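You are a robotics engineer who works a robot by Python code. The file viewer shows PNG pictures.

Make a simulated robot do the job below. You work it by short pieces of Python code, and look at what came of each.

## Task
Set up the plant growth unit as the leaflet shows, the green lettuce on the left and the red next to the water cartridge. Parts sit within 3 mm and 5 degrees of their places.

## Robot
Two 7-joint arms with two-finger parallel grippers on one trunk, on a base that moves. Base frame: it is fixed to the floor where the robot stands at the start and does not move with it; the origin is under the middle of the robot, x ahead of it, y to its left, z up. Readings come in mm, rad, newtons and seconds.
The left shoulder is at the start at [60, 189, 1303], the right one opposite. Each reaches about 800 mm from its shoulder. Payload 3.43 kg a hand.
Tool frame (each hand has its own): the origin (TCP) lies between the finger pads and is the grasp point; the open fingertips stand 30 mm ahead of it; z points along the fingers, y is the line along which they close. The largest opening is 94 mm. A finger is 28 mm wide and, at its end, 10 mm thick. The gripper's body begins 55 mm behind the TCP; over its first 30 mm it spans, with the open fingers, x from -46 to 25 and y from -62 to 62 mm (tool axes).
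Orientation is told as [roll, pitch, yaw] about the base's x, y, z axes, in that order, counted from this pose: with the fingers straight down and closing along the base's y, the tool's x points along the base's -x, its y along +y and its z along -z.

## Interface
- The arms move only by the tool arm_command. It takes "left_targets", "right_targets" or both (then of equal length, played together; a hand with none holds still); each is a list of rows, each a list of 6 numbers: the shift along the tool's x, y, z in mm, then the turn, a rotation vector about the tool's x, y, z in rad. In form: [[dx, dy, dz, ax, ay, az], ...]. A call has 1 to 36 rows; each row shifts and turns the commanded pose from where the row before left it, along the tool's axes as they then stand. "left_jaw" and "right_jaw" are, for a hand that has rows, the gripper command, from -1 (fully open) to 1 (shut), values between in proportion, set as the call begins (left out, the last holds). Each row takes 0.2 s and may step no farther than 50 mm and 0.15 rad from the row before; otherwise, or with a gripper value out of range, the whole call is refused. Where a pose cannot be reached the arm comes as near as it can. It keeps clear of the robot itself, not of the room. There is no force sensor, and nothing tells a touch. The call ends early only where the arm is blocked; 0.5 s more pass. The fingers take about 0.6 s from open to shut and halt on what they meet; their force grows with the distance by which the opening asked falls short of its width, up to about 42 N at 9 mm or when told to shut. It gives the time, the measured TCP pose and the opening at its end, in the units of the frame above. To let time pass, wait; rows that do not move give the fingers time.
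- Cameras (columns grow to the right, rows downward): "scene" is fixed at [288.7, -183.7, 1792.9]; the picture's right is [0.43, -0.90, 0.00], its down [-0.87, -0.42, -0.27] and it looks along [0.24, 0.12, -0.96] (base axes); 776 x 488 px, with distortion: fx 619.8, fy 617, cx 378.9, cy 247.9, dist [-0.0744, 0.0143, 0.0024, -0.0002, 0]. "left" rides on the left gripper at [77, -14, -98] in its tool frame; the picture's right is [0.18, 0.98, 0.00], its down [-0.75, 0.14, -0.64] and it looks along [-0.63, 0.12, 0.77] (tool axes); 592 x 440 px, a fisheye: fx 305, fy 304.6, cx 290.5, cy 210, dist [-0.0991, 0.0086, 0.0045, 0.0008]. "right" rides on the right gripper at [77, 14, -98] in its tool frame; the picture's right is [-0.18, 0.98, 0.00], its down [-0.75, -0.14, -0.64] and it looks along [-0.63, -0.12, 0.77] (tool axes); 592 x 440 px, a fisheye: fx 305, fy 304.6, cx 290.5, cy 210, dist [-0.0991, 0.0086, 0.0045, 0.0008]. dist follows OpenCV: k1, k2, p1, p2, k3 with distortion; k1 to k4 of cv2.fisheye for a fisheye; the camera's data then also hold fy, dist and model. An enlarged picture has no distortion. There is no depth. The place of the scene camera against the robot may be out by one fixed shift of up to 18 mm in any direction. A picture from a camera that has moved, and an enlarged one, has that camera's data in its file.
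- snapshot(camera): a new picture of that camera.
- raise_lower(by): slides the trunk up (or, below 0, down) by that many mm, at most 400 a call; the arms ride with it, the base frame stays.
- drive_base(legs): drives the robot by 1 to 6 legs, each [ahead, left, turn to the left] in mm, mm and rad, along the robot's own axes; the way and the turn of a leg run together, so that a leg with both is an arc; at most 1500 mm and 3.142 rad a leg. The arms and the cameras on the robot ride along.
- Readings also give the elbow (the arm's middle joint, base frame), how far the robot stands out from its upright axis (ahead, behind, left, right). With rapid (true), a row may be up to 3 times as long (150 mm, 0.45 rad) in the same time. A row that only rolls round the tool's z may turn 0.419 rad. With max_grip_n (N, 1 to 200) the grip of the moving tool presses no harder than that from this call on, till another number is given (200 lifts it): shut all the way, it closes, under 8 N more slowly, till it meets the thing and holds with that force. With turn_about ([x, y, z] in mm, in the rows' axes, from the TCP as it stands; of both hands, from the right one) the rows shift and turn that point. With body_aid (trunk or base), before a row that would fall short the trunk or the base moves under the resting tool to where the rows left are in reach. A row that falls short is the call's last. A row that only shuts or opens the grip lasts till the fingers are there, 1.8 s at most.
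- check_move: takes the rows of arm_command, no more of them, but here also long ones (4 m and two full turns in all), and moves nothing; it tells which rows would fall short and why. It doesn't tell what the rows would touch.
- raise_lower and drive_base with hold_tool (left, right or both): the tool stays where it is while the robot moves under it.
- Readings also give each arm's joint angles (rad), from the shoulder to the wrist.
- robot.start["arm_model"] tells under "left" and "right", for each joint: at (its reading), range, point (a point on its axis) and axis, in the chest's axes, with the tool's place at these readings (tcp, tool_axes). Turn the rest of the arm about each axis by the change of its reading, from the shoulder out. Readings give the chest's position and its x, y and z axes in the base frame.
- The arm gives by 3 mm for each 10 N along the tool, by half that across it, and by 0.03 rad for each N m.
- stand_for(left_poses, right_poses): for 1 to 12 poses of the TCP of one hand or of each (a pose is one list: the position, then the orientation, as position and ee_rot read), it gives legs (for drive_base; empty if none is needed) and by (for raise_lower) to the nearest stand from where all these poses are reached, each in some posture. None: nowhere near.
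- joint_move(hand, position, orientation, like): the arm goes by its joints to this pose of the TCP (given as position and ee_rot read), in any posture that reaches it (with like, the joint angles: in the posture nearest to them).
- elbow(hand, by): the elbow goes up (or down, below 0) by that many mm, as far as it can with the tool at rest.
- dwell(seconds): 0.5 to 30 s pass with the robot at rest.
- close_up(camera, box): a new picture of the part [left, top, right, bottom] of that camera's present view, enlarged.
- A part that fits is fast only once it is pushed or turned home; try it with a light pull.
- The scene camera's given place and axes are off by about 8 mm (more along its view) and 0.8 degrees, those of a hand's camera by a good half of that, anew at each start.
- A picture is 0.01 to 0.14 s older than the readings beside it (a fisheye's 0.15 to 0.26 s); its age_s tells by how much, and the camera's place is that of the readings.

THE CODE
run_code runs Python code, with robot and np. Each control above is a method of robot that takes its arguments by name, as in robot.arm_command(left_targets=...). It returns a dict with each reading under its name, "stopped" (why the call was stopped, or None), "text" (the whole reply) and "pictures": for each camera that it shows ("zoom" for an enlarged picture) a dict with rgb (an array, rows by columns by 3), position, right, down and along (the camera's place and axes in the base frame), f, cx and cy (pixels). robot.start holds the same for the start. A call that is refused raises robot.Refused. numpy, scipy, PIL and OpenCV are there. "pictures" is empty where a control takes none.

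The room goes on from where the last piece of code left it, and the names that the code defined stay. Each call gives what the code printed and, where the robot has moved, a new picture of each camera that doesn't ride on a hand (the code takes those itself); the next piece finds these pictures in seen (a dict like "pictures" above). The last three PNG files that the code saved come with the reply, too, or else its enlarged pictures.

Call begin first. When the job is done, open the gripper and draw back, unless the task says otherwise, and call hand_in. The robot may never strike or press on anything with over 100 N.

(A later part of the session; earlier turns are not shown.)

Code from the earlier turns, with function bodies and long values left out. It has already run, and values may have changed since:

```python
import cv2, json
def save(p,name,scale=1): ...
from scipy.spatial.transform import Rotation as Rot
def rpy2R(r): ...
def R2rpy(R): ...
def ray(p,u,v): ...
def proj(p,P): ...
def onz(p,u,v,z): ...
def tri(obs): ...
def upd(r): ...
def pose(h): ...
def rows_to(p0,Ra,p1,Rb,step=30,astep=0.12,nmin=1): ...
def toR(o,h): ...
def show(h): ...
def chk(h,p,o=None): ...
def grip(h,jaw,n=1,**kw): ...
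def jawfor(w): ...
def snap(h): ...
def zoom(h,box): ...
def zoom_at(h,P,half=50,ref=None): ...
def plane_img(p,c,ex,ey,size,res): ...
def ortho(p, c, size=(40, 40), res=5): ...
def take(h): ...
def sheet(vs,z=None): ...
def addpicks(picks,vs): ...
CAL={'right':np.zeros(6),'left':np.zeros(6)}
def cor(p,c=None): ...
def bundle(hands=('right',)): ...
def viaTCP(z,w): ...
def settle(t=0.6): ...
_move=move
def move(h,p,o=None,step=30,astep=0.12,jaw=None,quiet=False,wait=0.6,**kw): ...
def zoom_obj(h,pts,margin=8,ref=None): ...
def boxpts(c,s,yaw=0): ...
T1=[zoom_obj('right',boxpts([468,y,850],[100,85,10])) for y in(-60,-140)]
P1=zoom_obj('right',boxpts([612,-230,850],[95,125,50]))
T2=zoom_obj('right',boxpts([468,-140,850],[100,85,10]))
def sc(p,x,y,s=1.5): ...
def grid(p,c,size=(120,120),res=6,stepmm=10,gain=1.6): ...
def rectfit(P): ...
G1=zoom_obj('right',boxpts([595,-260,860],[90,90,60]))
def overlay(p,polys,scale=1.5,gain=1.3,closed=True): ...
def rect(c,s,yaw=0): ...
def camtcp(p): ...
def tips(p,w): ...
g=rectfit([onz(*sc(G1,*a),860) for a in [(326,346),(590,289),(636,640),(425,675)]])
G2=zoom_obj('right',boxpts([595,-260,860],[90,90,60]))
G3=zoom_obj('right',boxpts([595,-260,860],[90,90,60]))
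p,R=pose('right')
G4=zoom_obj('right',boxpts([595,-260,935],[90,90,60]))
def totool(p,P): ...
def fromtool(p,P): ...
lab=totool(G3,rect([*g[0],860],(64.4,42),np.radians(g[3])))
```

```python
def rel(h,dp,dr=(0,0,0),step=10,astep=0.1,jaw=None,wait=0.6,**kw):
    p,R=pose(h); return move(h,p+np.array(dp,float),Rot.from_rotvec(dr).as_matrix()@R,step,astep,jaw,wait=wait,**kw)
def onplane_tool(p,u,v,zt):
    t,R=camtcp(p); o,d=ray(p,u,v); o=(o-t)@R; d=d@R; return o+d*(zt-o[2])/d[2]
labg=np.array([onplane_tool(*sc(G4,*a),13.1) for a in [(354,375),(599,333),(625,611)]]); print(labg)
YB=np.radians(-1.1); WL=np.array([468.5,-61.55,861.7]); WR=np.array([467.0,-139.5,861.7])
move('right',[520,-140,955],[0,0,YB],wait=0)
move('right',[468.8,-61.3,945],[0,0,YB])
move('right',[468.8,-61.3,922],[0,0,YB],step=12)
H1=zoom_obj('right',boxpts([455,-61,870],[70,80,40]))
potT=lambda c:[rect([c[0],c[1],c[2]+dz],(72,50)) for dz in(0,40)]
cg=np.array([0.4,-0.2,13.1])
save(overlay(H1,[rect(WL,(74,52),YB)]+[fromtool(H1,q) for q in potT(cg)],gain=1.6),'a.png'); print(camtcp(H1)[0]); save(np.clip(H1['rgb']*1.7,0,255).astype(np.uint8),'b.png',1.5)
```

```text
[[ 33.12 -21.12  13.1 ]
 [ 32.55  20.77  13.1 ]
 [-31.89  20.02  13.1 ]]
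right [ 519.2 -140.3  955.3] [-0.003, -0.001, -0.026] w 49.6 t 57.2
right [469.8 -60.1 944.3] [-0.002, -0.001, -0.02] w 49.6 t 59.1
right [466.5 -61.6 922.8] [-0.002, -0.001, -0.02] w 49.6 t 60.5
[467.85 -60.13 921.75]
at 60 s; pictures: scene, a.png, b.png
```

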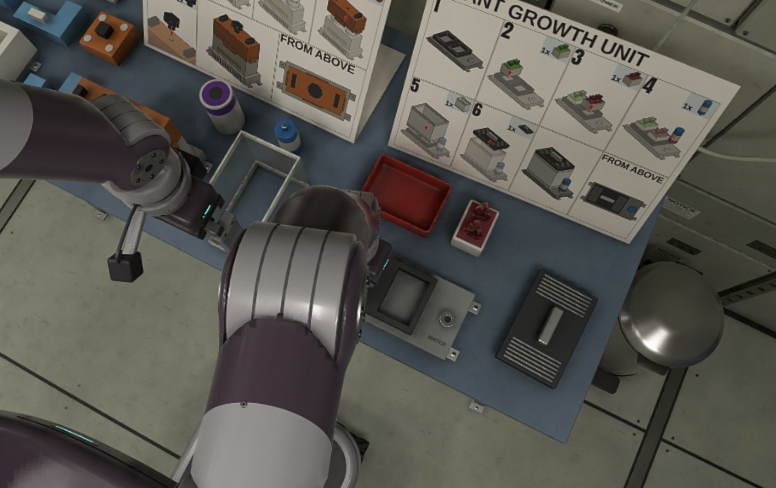

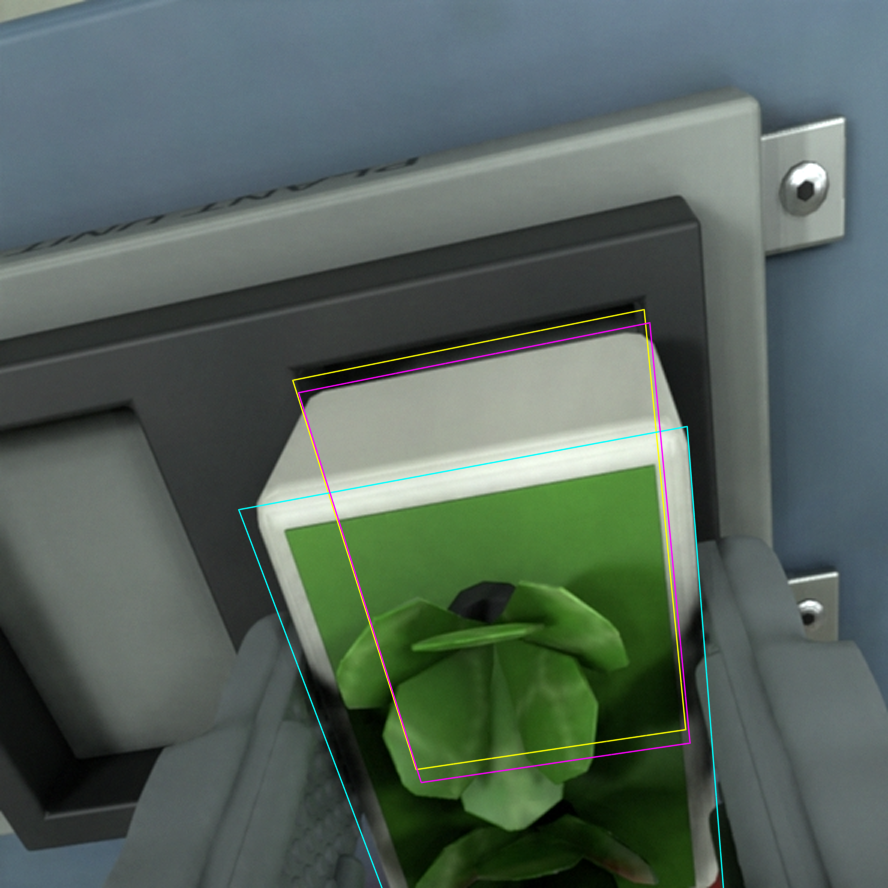

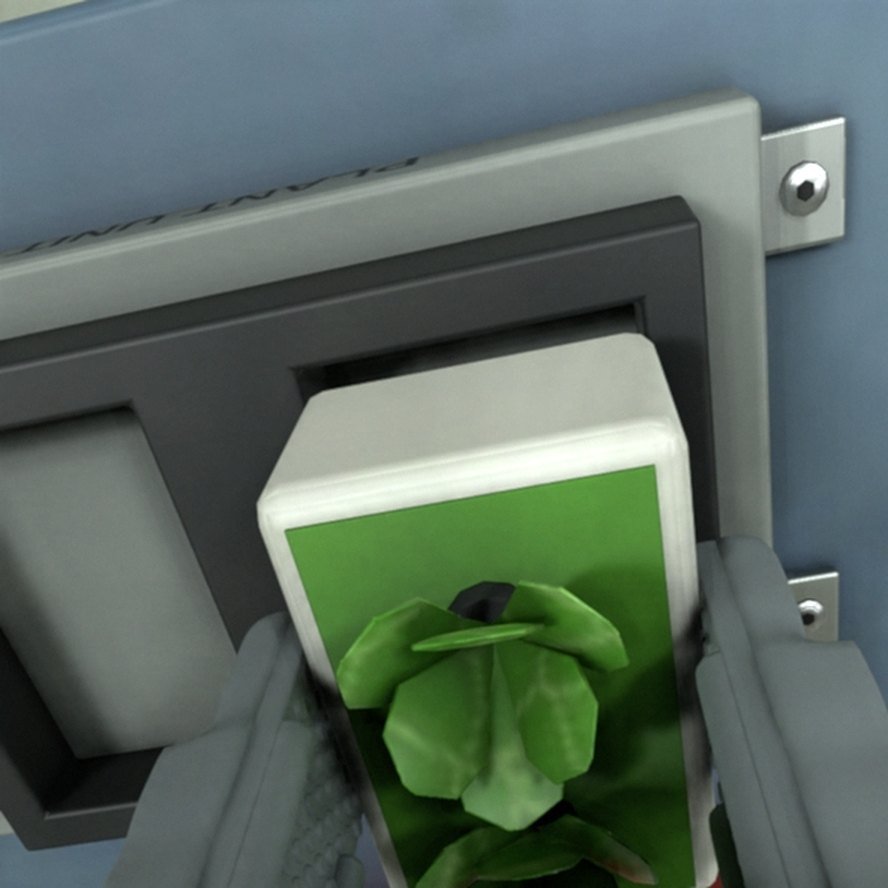

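```python
def wellrel(p,a,b,la,lb,zt=13.1,z=861.7):
    A=onz(*sc(p,*a),z); B=onz(*sc(p,*b),z); ey=(B-A)/np.linalg.norm(B-A); ex=np.array([ey[1],-ey[0],0])
    wc=(A+B)/2+ex*37.1
    LA=fromtool(p,onplane_tool(*sc(p,*la),zt)); LB=fromtool(p,onplane_tool(*sc(p,*lb),zt)); ly=(LB-LA)/np.linalg.norm(LB-LA); lx=np.array([ly[1],-ly[0],0])
    pc=(LA+LB)/2+lx*32.2
    print('well',wc,np.linalg.norm(B-A),np.degrees(np.arctan2(ex[1],ex[0])),'pot',pc,np.linalg.norm(LB-LA),np.degrees(np.arctan2(lx[1],lx[0])),'d',wc-pc)
    return wc-pc
d=wellrel(H1,(291,367),(645,297),(286,530),(654,464))
d=wellrel(H1,(291,367),(645,297),(286,530),(654,464),z=860)
```

```text
well [466.95 -61.31 861.7 ] 51.943728379063046 -1.3524882955493847 pot [467.06 -60.08 908.62] 41.753389500111794 -1.2728484601990548 d [ -0.11  -1.23 -46.92]
well [467.37 -61.48 860.  ] 52.512828941020445 -1.3524882955493804 pot [467.06 -60.08 908.62] 41.753389500111794 -1.2728484601990548 d [  0.31  -1.4  -48.62]
at 60 s; pictures: none, as the robot has not moved
```

```python
rel('right',[0.1,-1.3,-4],step=4)
H2=zoom_obj('right',boxpts([455,-61,870],[70,80,40])); print(camtcp(H2)[0])
save(np.clip(H2['rgb']*1.7,0,255).astype(np.uint8),'a.png',1.5)
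rel('right',[0,0,-7],step=3)
H3=zoom_obj('right',boxpts([455,-61,870],[70,80,40])); print(camtcp(H3)[0])
save(overlay(H3,[fromtool(H3,rect([0.6,-0.4,13.1],(64.4,42),0.005))],gain=1.7),'b.png')
```

```text
right [468.1 -62.  918.5] [-0.002, -0.001, -0.02] w 49.6 t 61.8
[467.35 -62.25 918.88]
right [468.2 -62.6 912.7] [-0.002, -0.001, -0.02] w 49.6 t 63.3
[469.4  -62.4  912.63]
at 63 s; pictures: scene, a.png, b.png
```

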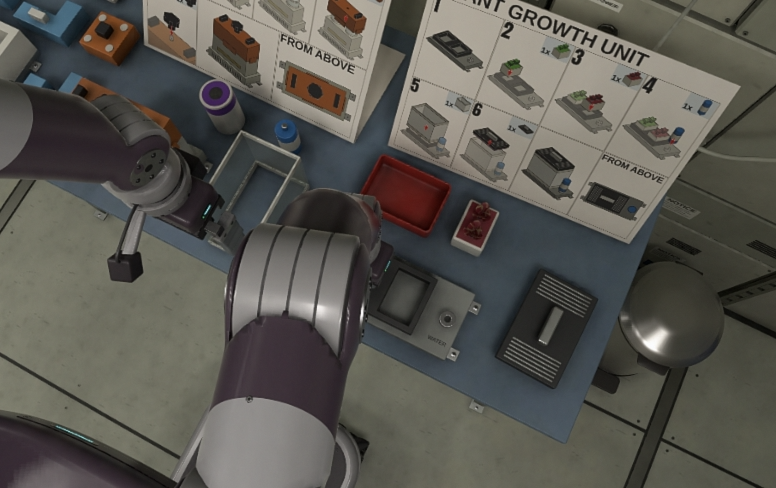

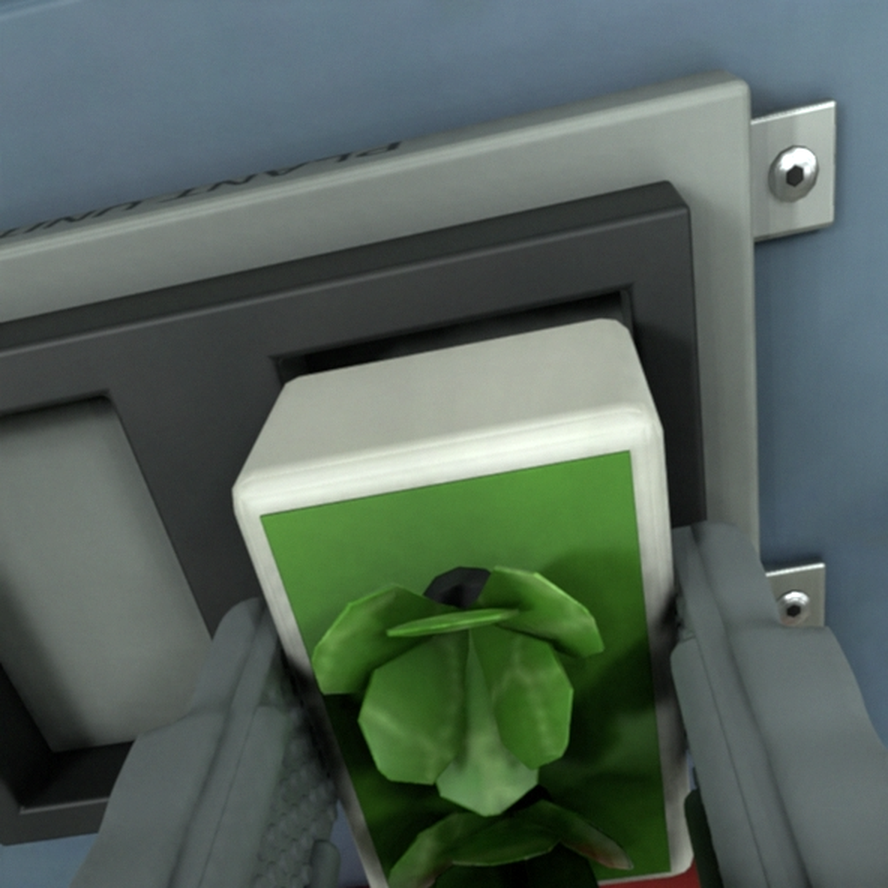

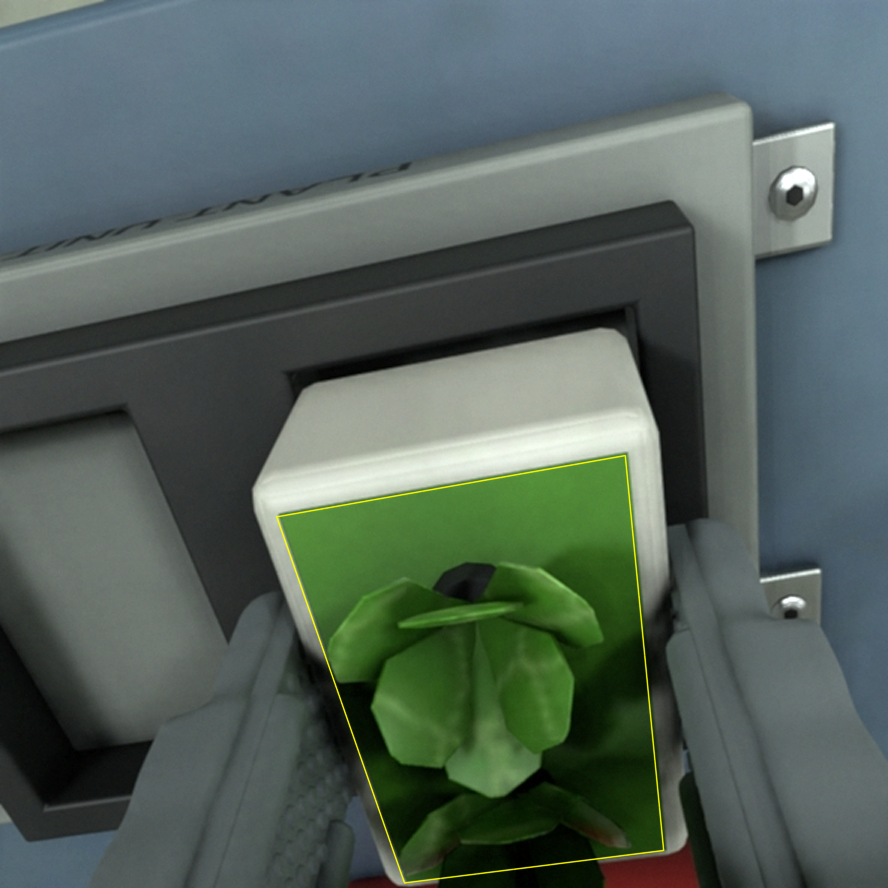

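```python
d=wellrel(H3,(286,372),(638,303),(277,514),(626,454))
print('floor R well far-left corner',tri([(T2,943-592,313),sc(H3,78,750)]))
print('floor R well far-right corner',tri([(T1[1],877-592,497),sc(H3,78,750)]))
print('top R well far-right corner',tri([(T1[1],862-592,522),sc(H3,45,807)]))
print('tray nl',tri([(T1[0],413,119),sc(H3,694,226)]), onz(*sc(H3,673,201),845), onz(*sc(H3,673,201),840))
print('base nl',tri([(T1[0],441,63),sc(H3,751,103)]))
rel('right',[0,0,-9],step=3)
H4=zoom_obj('right',boxpts([455,-61,870],[70,80,40])); print(camtcp(H4)[0])
save(overlay(H4,[fromtool(H4,rect([0.6,-0.4,13.1],(64.4,42),0.005))],gain=1.7),'b.png')
```

```text
well [467.77 -61.47 861.7 ] 51.8056474688846 -1.3303914089657114 pot [468.62 -62.77 899.5 ] 41.96174944190818 -1.6640983314013504 d [ -0.84   1.3  -37.8 ]
floor R well far-left corner (array([ 488.58, -135.38,  880.35]), array([10.71, 10.71]))
floor R well far-right corner (array([ 504.36, -166.58,  839.48]), array([0.05, 0.05]))
top R well far-right corner (array([ 505.04, -167.83,  857.69]), array([0.01, 0.01]))
tray nl (array([424.11, -25.78, 857.65]), array([0.04, 0.04])) [422.88 -26.79 845.  ] [423.81 -26.19 840.  ]
base nl (array([414.49, -13.15, 834.97]), array([0.05, 0.05]))
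right [467.6 -63.7 903.7] [0.004, -0.002, -0.014] w 49.6 t 65.5
[468.8  -63.47 901.52]
at 65 s; pictures: scene, b.png
```

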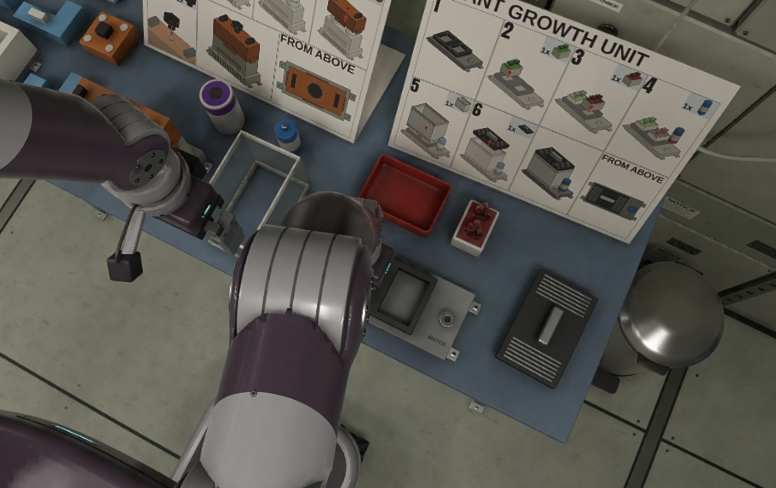

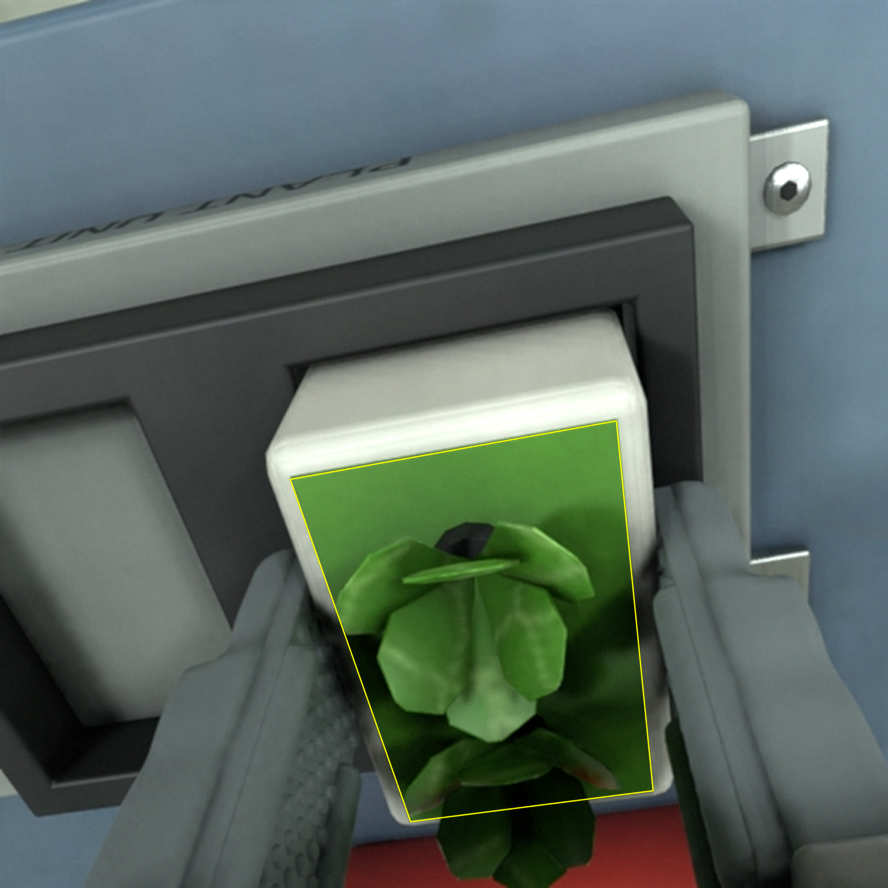

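```python
rel('right',[-0.2,1.0,-6],step=3)
H5=zoom_obj('right',boxpts([455,-61,870],[70,80,40])); print(camtcp(H5)[0])
save(overlay(H5,[fromtool(H5,rect([0.6,-0.4,13.1],(64.4,42),0.005))],gain=1.7),'a.png')
rel('right',[0,0,-4],step=2)
H6=zoom_obj('right',boxpts([455,-61,870],[70,80,40])); print(camtcp(H6)[0])
save(overlay(H6,[fromtool(H6,rect([0.6,-0.4,13.1],(64.4,42),0.005))],gain=1.7),'b.png')
```

```text
right [467.6 -61.9 896.5] [-0.002, -0.002, -0.019] w 49.6 t 67.0
[467.91 -62.47 896.04]
right [468.8 -63.4 893.5] [-0.002, -0.002, -0.019] w 49.6 t 68.2
[468.96 -63.3  893.49]
at 68 s; pictures: scene, a.png, b.png
```

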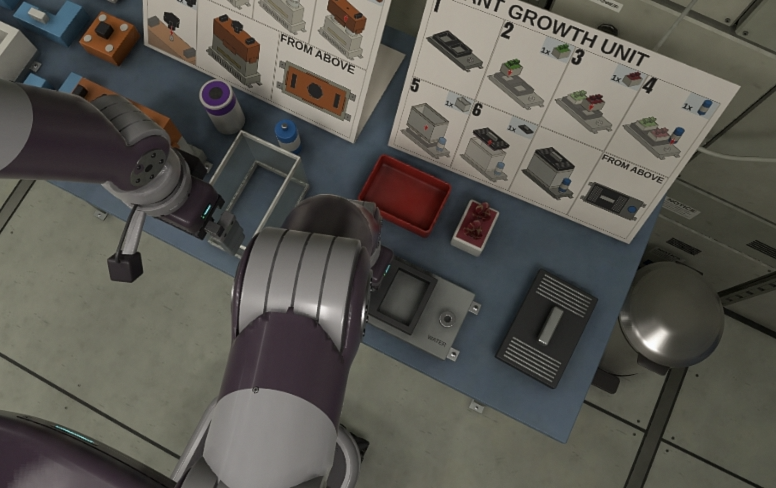

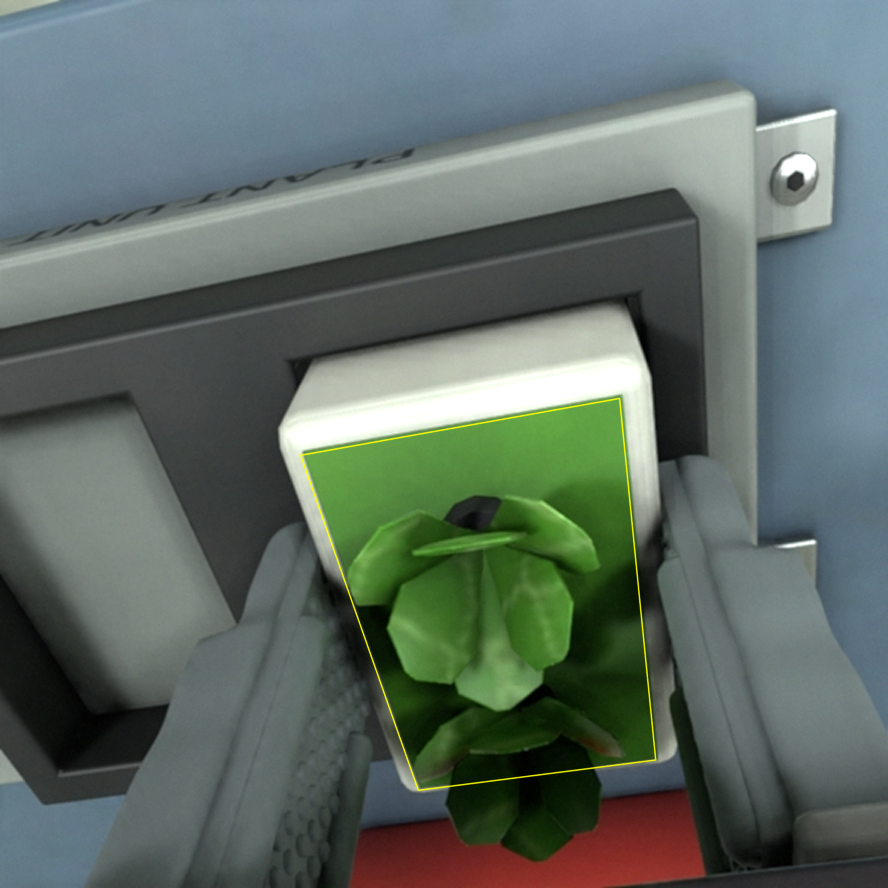

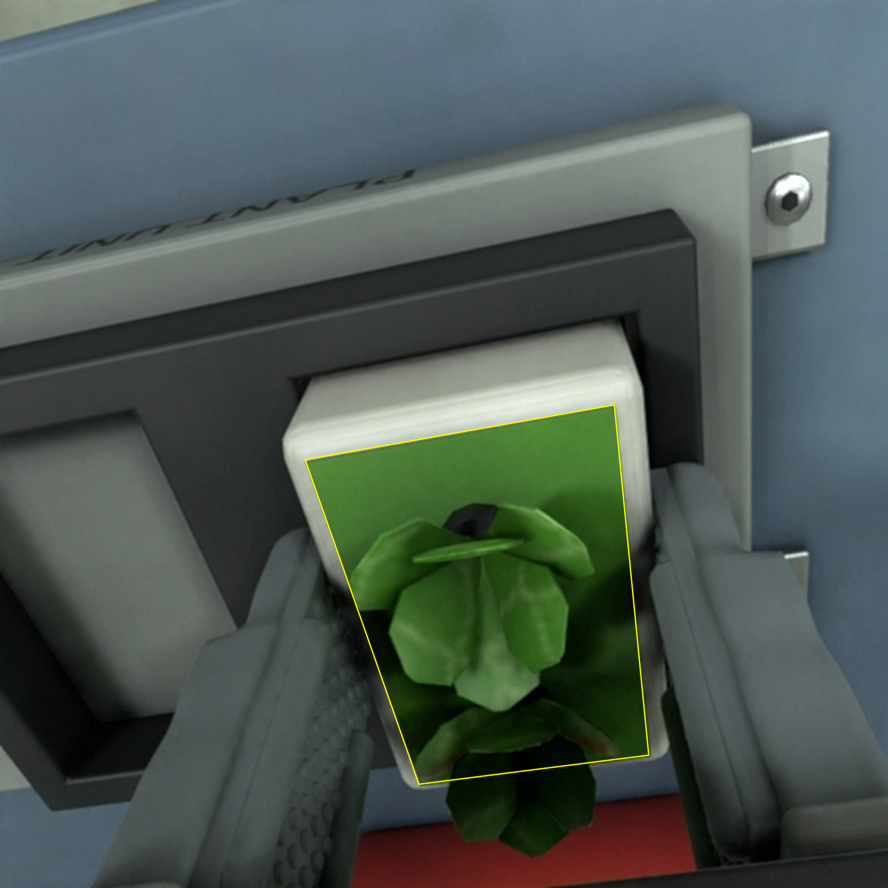

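```python
rel('right',[0,0,-2],step=2)
H7=zoom_obj('right',boxpts([455,-61,870],[70,80,40])); print(camtcp(H7)[0])
grip('right',jawfor(60),n=4); settle()
H8=zoom_obj('right',boxpts([455,-61,870],[70,80,40])); print(camtcp(H8)[0])
save(np.hstack([overlay(H,[fromtool(H,rect([0.6,-0.4,13.1],(64.4,42),0.005))],gain=1.7,scale=1.2) for H in (H7,H8)]),'a.png')
rel('right',[0,0,25],step=10,wait=0); rel('right',[0,0,45],step=25)
H9=zoom_obj('right',boxpts([468,-61,870],[90,80,40]))
save(overlay(H9,[rect([468.2,-61.5,879],(64.4,42),YB),rect([468.2,-61.5,859],(74,52),YB)],gain=1.5),'b.png')
```

```text
right [468.5 -62.8 890. ] [-0.002, -0.001, -0.019] w 49.6 t 69.3
[468.89 -62.32 889.7 ]
right [468.5 -63.  889.6] [-0.002, -0.001, -0.019] w 60.7 t 70.5
[468.96 -62.52 889.38]
right [467.6 -62.1 915.7] [-0.002, -0.001, -0.019] w 60.7 t 72.1
right [466.1 -61.9 961.2] [-0.002, -0.001, -0.019] w 60.7 t 73.6
at 74 s; pictures: scene, a.png, b.png
```

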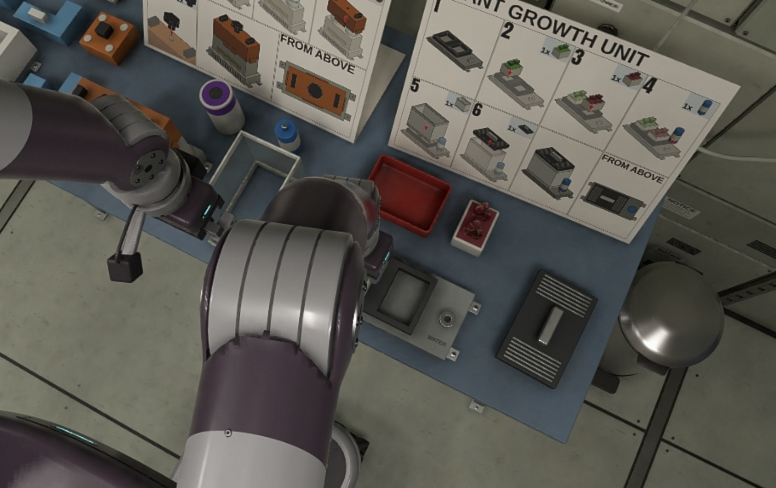

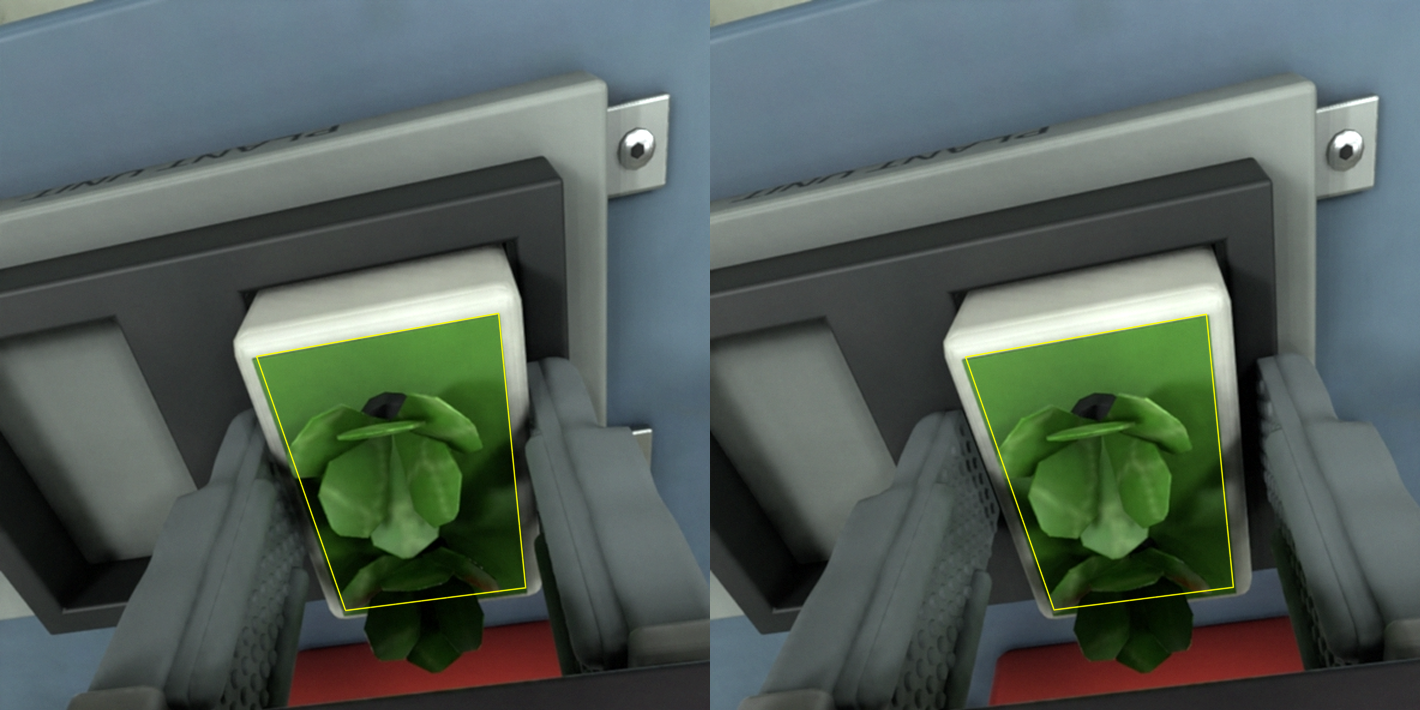

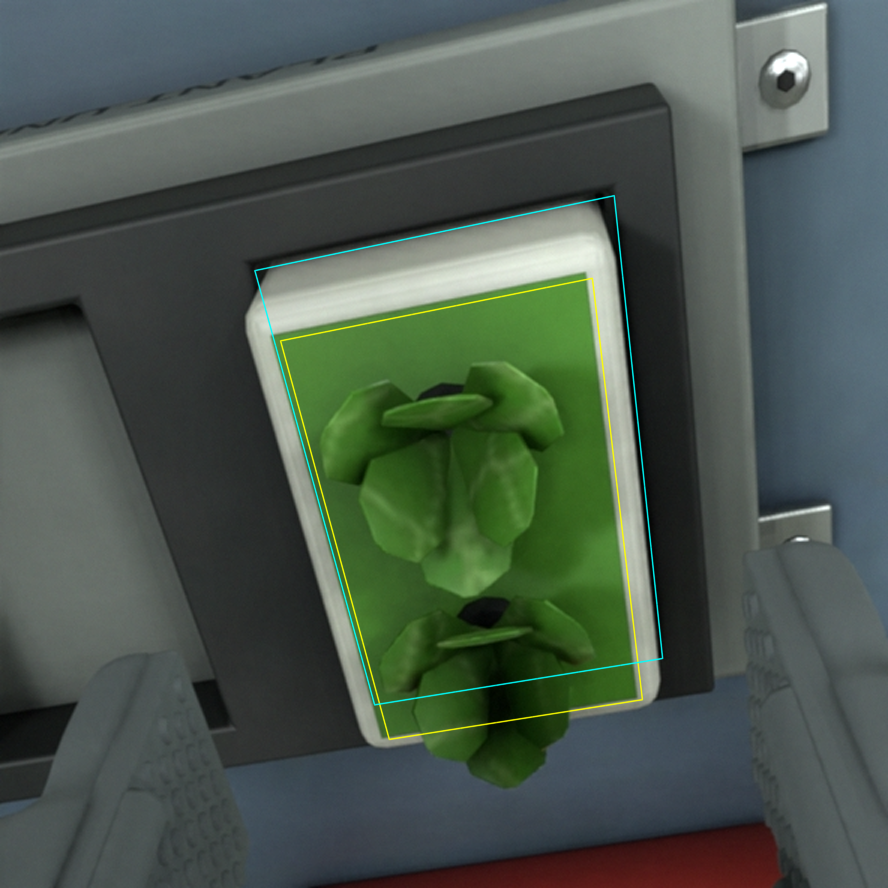

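```python
move('right',[617.5,-192.5,960],[0,0,-0.006],wait=0,jaw=jawfor(58))
move('right',[617.5,-192.5,905],[0,0,-0.006],step=20)
G1=zoom_obj('right',boxpts([617,-185,860],[90,110,60]))
save(overlay(G1,tips(G1,58)+[rect([617.6,-192.46,860],(64.4,42),np.radians(-.35))]+[np.array(q)-[0,0,31] for q in tips(G1,58)]),'a.png'); print(camtcp(G1)[0])
```

```text
right [ 621.  -193.4  959.9] [0.004, -0.002, -0.004] w 58.1 t 76.1
right [ 615.7 -191.2  905. ] [-0.001, 0.001, -0.004] w 58.1 t 77.8
[ 615.66 -192.25  904.88]
at 78 s; pictures: scene, a.png
```

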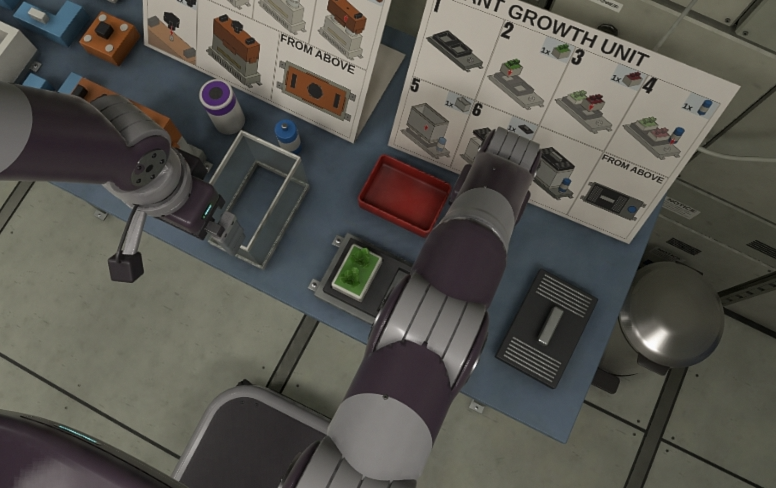

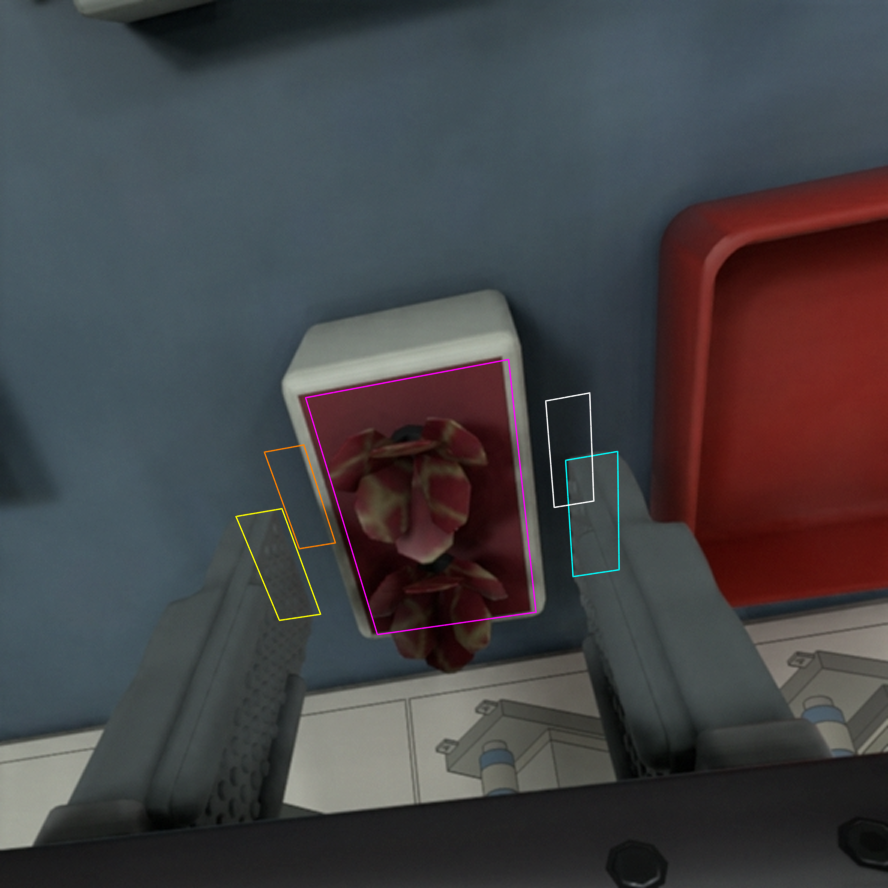

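```python
g=rectfit([onz(*sc(G1,*a),860) for a in [(299,396),(502,358),(531,611),(372,634)]]); print(g)
t=camtcp(G1)[0]
rel('right',[g[0][0]-t[0],g[0][1]-t[1],874-t[2]],step=8)
grip('right',1,n=1,max_grip_n=20); settle(); show('right')
G3=zoom_obj('right',boxpts([617,-193,860],[90,90,60])); print(camtcp(G3)[0])
rel('right',[0,0,25],wait=0); rel('right',[0,0,55],step=25,wait=0)
move('right',[467,-139.5,953],[0,0,YB])
move('right',[467,-139.5,920],[0,0,YB],step=12)
H1=zoom_obj('right',boxpts([455,-139,870],[70,80,40])); print(camtcp(H1)[0])
save(overlay(G3,[rect([*g[0],860],(64.4,42),np.radians(g[3]))]),'a.png')
save(np.clip(H1['rgb']*1.6,0,255).astype(np.uint8),'b.png',1.5)
```

```text
(array([ 617.19, -193.64]), np.float64(64.49803931460893), np.float64(42.073905907537174), np.float64(-0.36583834843294727), np.float64(-0.2743973884367011))
SHORT 23.397822910177734 0.0 t: 78.6
left_position: [400.1, 106.1, 1094.6]
left_ee_rot: [0.002, 0.002, -0.001]
left_gripper_width: 93.6
left_joint angles: [-0.239, 0.389, 0.426, 1.883, -0.002, 0.443, 0.239]
left_elbow: [254.8, 141.8, 1524.9]
right_position: [614.2, -191.4, 897.4]
right_ee_rot: [-0.001, 0.001, -0.004]
right_grip
right [ 614.3 -191.3  897.3] [-0.001, 0.001, -0.004] w 58.1 t 79.2
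right [ 614.  -191.5  897.2] [0.001, 0.005, -0.004] w 25.2 t 81.2
right [ 614.1 -191.4  897.2] [0.001, 0.005, -0.004] w 25.2 t 81.8
[ 615.71 -191.71  896.23]
right [ 614.7 -192.5  920. ] [0.001, 0.005, -0.004] w 25.2 t 82.9
right [ 614.5 -192.7  975. ] [0.003, 0.005, -0.004] w 25.2 t 83.9
right [ 467.8 -137.9  952.7] [0.002, -0.002, -0.021] w 25.2 t 86.3
right [ 465.  -140.1  920. ] [-0.007, -0.003, -0.02] w 25.2 t 87.9
[ 466.49 -139.37  920.1 ]
at 88 s; pictures: scene, a.png, b.png
```

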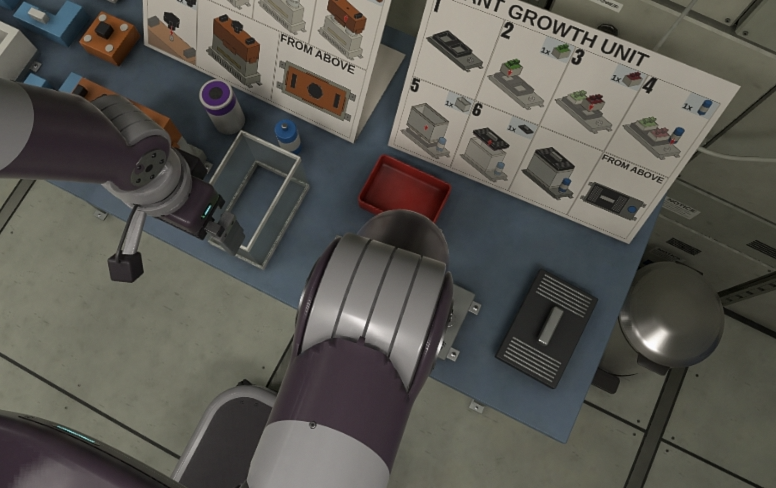

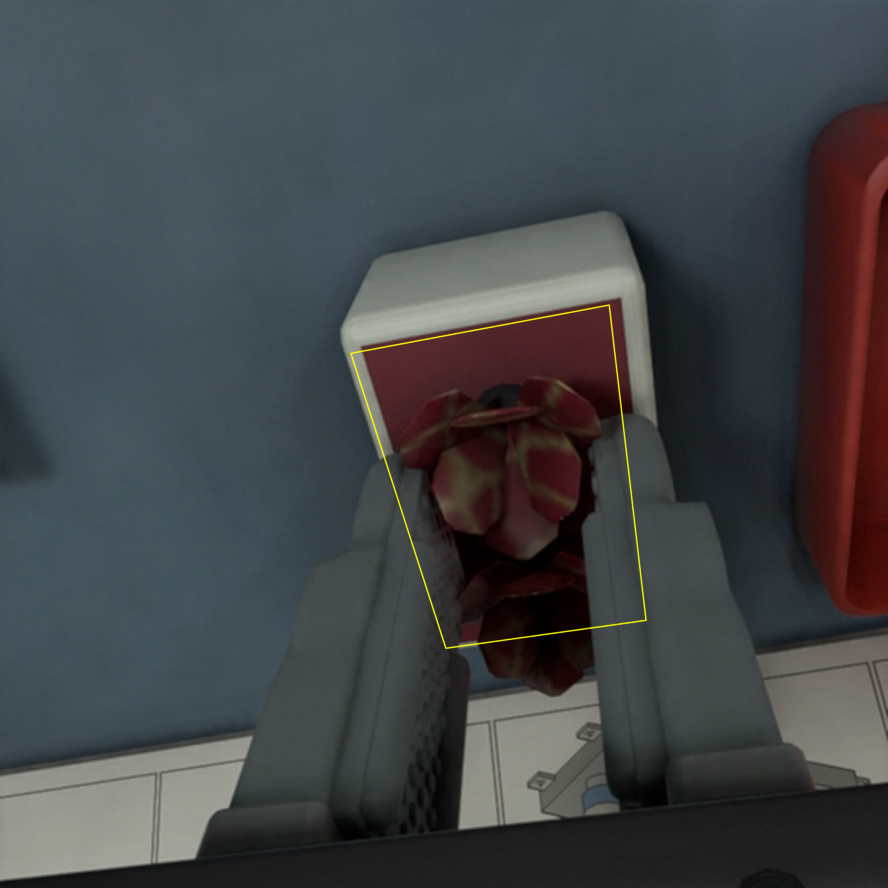

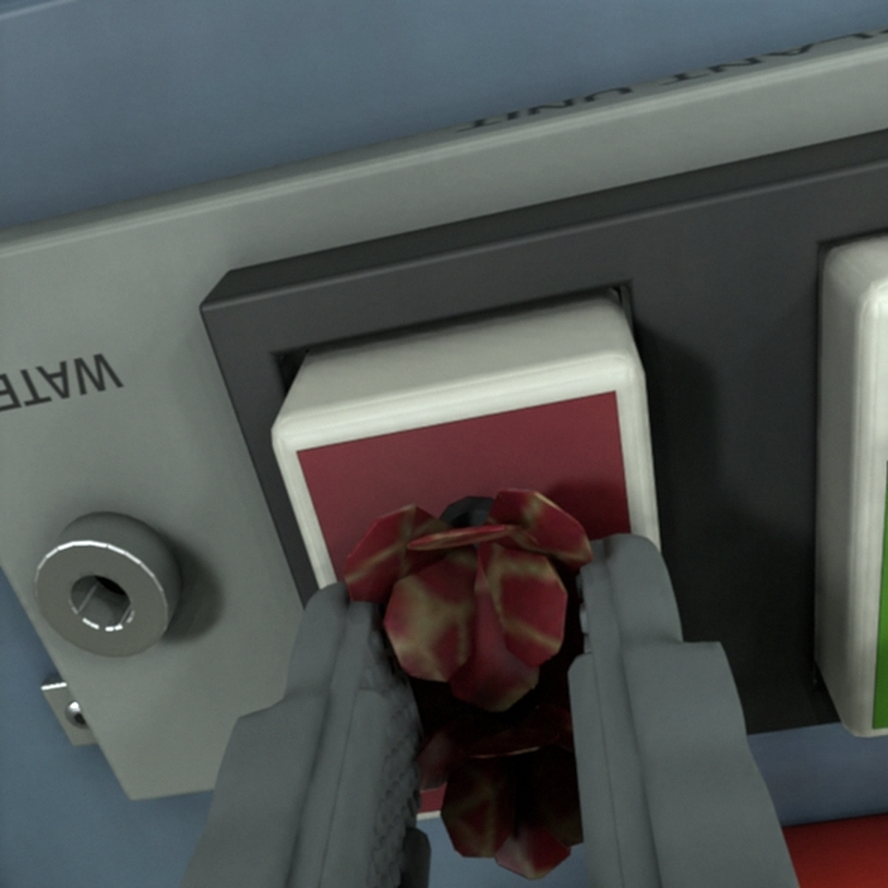

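```python
class Short(Exception): pass
def move(h,p,o=None,step=30,astep=0.12,jaw=None,quiet=False,wait=0.6,tol=4.5,**kw):
    Rb=toR(o,h)
    r=_move(h,p,Rb,step,astep,jaw,True,**kw)
    if wait: settle(wait)
    p1,R1=pose(h); e=np.linalg.norm(p1-np.array(p)); ea=np.linalg.norm(Rot.from_matrix(R1.T@Rb).as_rotvec())
    if not quiet: show(h)
    if e>tol or ea>0.035 or r.get('stopped'):
        print('SHORT',e,ea,r['text']); raise Short()
    return r
d=wellrel(H1,(271,352),(633,279),(297,451),(615,391),zt=36.3,z=859)
rel('right',[0,0,-5],step=2)
H7=zoom_obj('right',boxpts([455,-139,870],[70,80,40])); print(camtcp(H7)[0])
grip('right',jawfor(56),n=4); settle()
H8=zoom_obj('right',boxpts([455,-139,870],[70,80,40])); print(camtcp(H8)[0])
save(np.hstack([overlay(H,[rect([467,-139.5,878.5],(64.4,42),YB)],gain=1.7,scale=1.2) for H in (H7,H8)]),'a.png')
rel('right',[0,0,45],step=15)
H9=zoom_obj('right',boxpts([467,-100,870],[90,150,40]))
save(overlay(H9,[rect([467,-139.5,878.5],(64.4,42),YB),rect([468.2,-61.5,878.5],(64.4,42),YB)],gain=1.5),'b.png')
```

```text
well [ 466.16 -140.31  859.  ] 53.181299432512446 -1.197171238761025 pot [ 467.52 -139.95  883.71] 41.879284602917416 -1.2811931848943718 d [ -1.36  -0.35 -24.71]
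right [ 466.9 -139.4  917.2] [-0.007, -0.002, -0.021] w 25.2 t 89.4
[ 466.8  -139.55  917.02]
right [ 464.4 -140.8  914.8] [-0.005, 0.0, -0.022] w 55.4 t 90.6
[ 465.5  -139.96  915.68]
right [ 465.7 -140.9  958.2] [-0.007, -0.001, -0.021] w 55.4 t 92.8
at 93 s; pictures: scene, a.png, b.png
```

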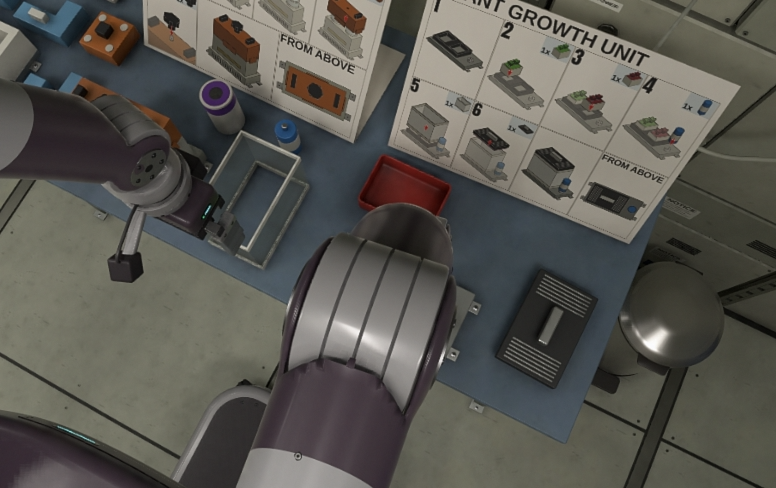

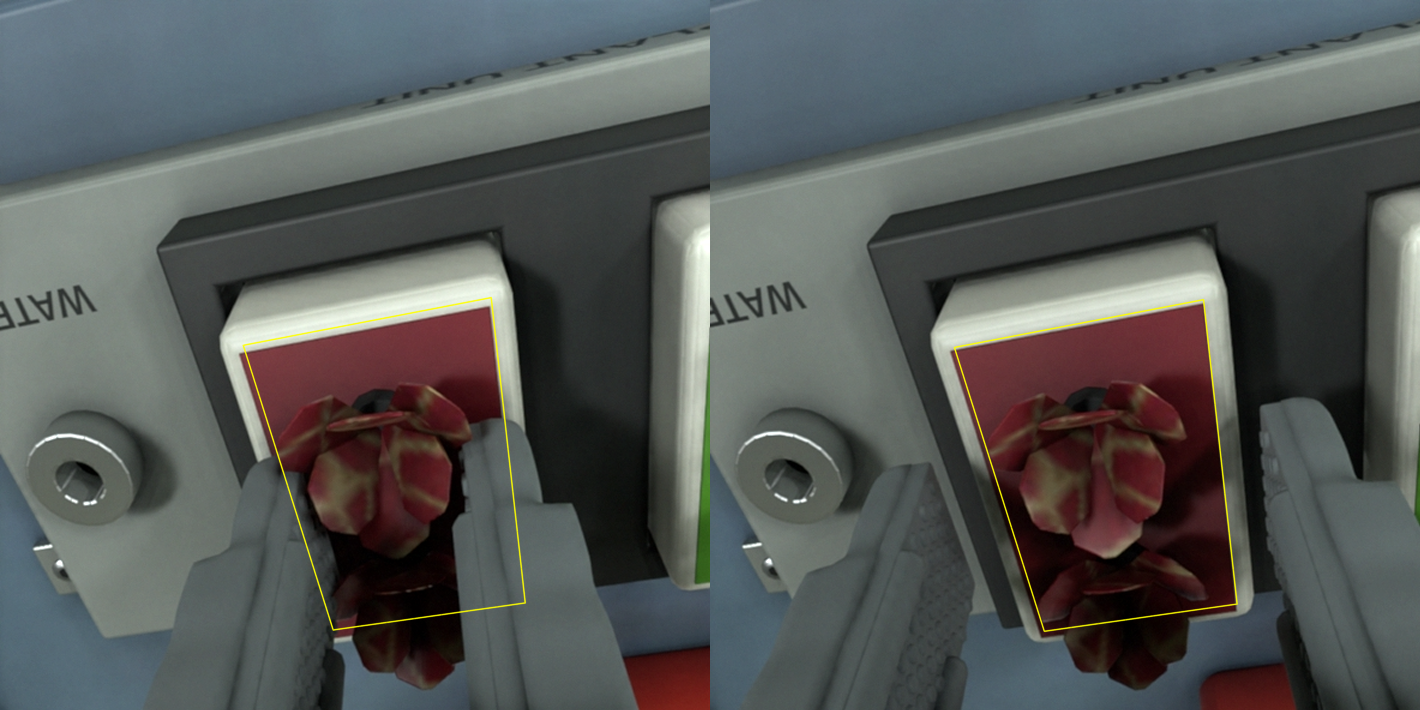

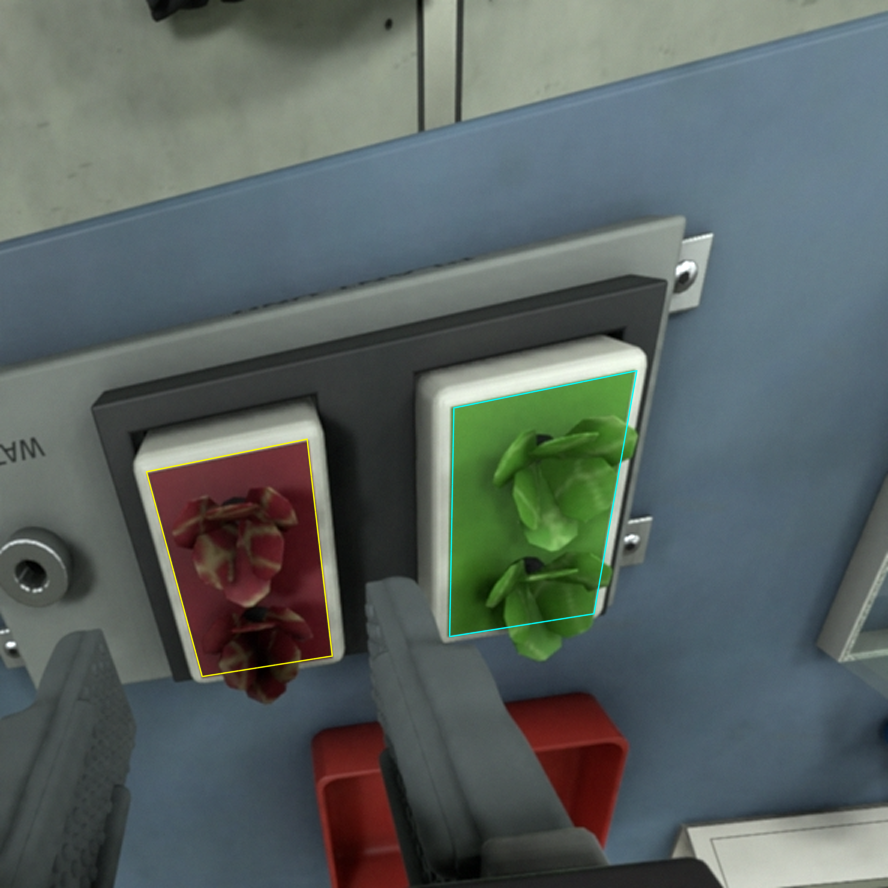

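```python
move('right',[465,-140,1020],wait=0); move('right',[400,-380,1060],[0,0,0],jaw=-1)
lv=[]
for p,o in [([470,-20,1030],[0,0,0]),([470,-130,1000],[0,0,0]),([490,-120,1000],[0,0.2,-0.6]),([420,-110,1000],[0,-0.3,0]),([470,-120,1010],[-0.3,0,0.3]),([470,-100,1020],[-0.1,0.0,-1.4]),([470,-110,1020],[-0.1,0.0,-2.1])]:
    move('left',p,o); lv.append(take('left'))
save(sheet(lv),'a.png')
```

```text
right [ 463.7 -140.4 1021.8] [-0.005, -0.002, -0.022] w 55.4 t 94.0
right [ 401.2 -378.8 1061.5] [0.003, -0.002, -0.003] w 93.6 t 96.9
left [ 470.   -21.1 1031.3] [-0.004, 0.001, 0.001] w 93.6 t 99.2
left [ 469.6 -128.7  998.7] [0.001, -0.003, 0.0] w 93.6 t 101.2
left [ 480.2 -123.8  999.3] [0.017, 0.108, -0.32] w 93.6 t 103.7
SHORT 10.534229919647675 0.29263418849740286 t: 103.1
left_position: [479.9, -123.6, 999.2]
left_ee_rot: [0.017, 0.108, -0.32]
left_gripper_width: 93.6
left_joint angles: [-0.632, 1.293, 0.056, 0.939, 0.021, 0.958, 0.298]
left_elbow: [313.8, 3.1, 1350.4]
left hand out of reach, approached as far as the arm can: row 4 (row 4: joint 6 at its end (1 is at the shoulder); short by 4.0 mm and 0.087 rad)
right_position: [401.2, -378.8, 1061.4]
right_ee_rot: [0.003, -0.002, -0.003]
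right_gripper_width: 93.6
right_joint angles: [0.51, 0.553, 0.492, 1.644, 0.009, 0.449, -0.515]
right_elbow: [267.9, -303.2, 1491.5]
left joints allow a turn about the tool's z of: [3.316, -2.618]
trunk travel left (down, up): [-875.0, 115.0]
robot x, y, heading: [-1.5, -0.6, -0.001]
stands out: [553.0, 230.0, 278.0, 441.0]
chest position: [2.7, -1.2, 1311.3]
chest axes: [[1.0, 0.0, -0.002], [0.0, 1.0, 0.0016], [0.002, -0.0016, 1.0]]
Traceback (most recent call last):
  File "code27", line 5, in <module>
    move('left',p,o); lv.append(take('left'))
    ~~~~^^^^^^^^^^^^
  File "code26", line 10, in move
    print('SHORT',e,ea,r['text']); raise Short()
                                   ^^^^^^^^^^^^^
Short
at 104 s; pictures: scene, 289_zoom.png, 290_zoom.png, 291_zoom.png
```

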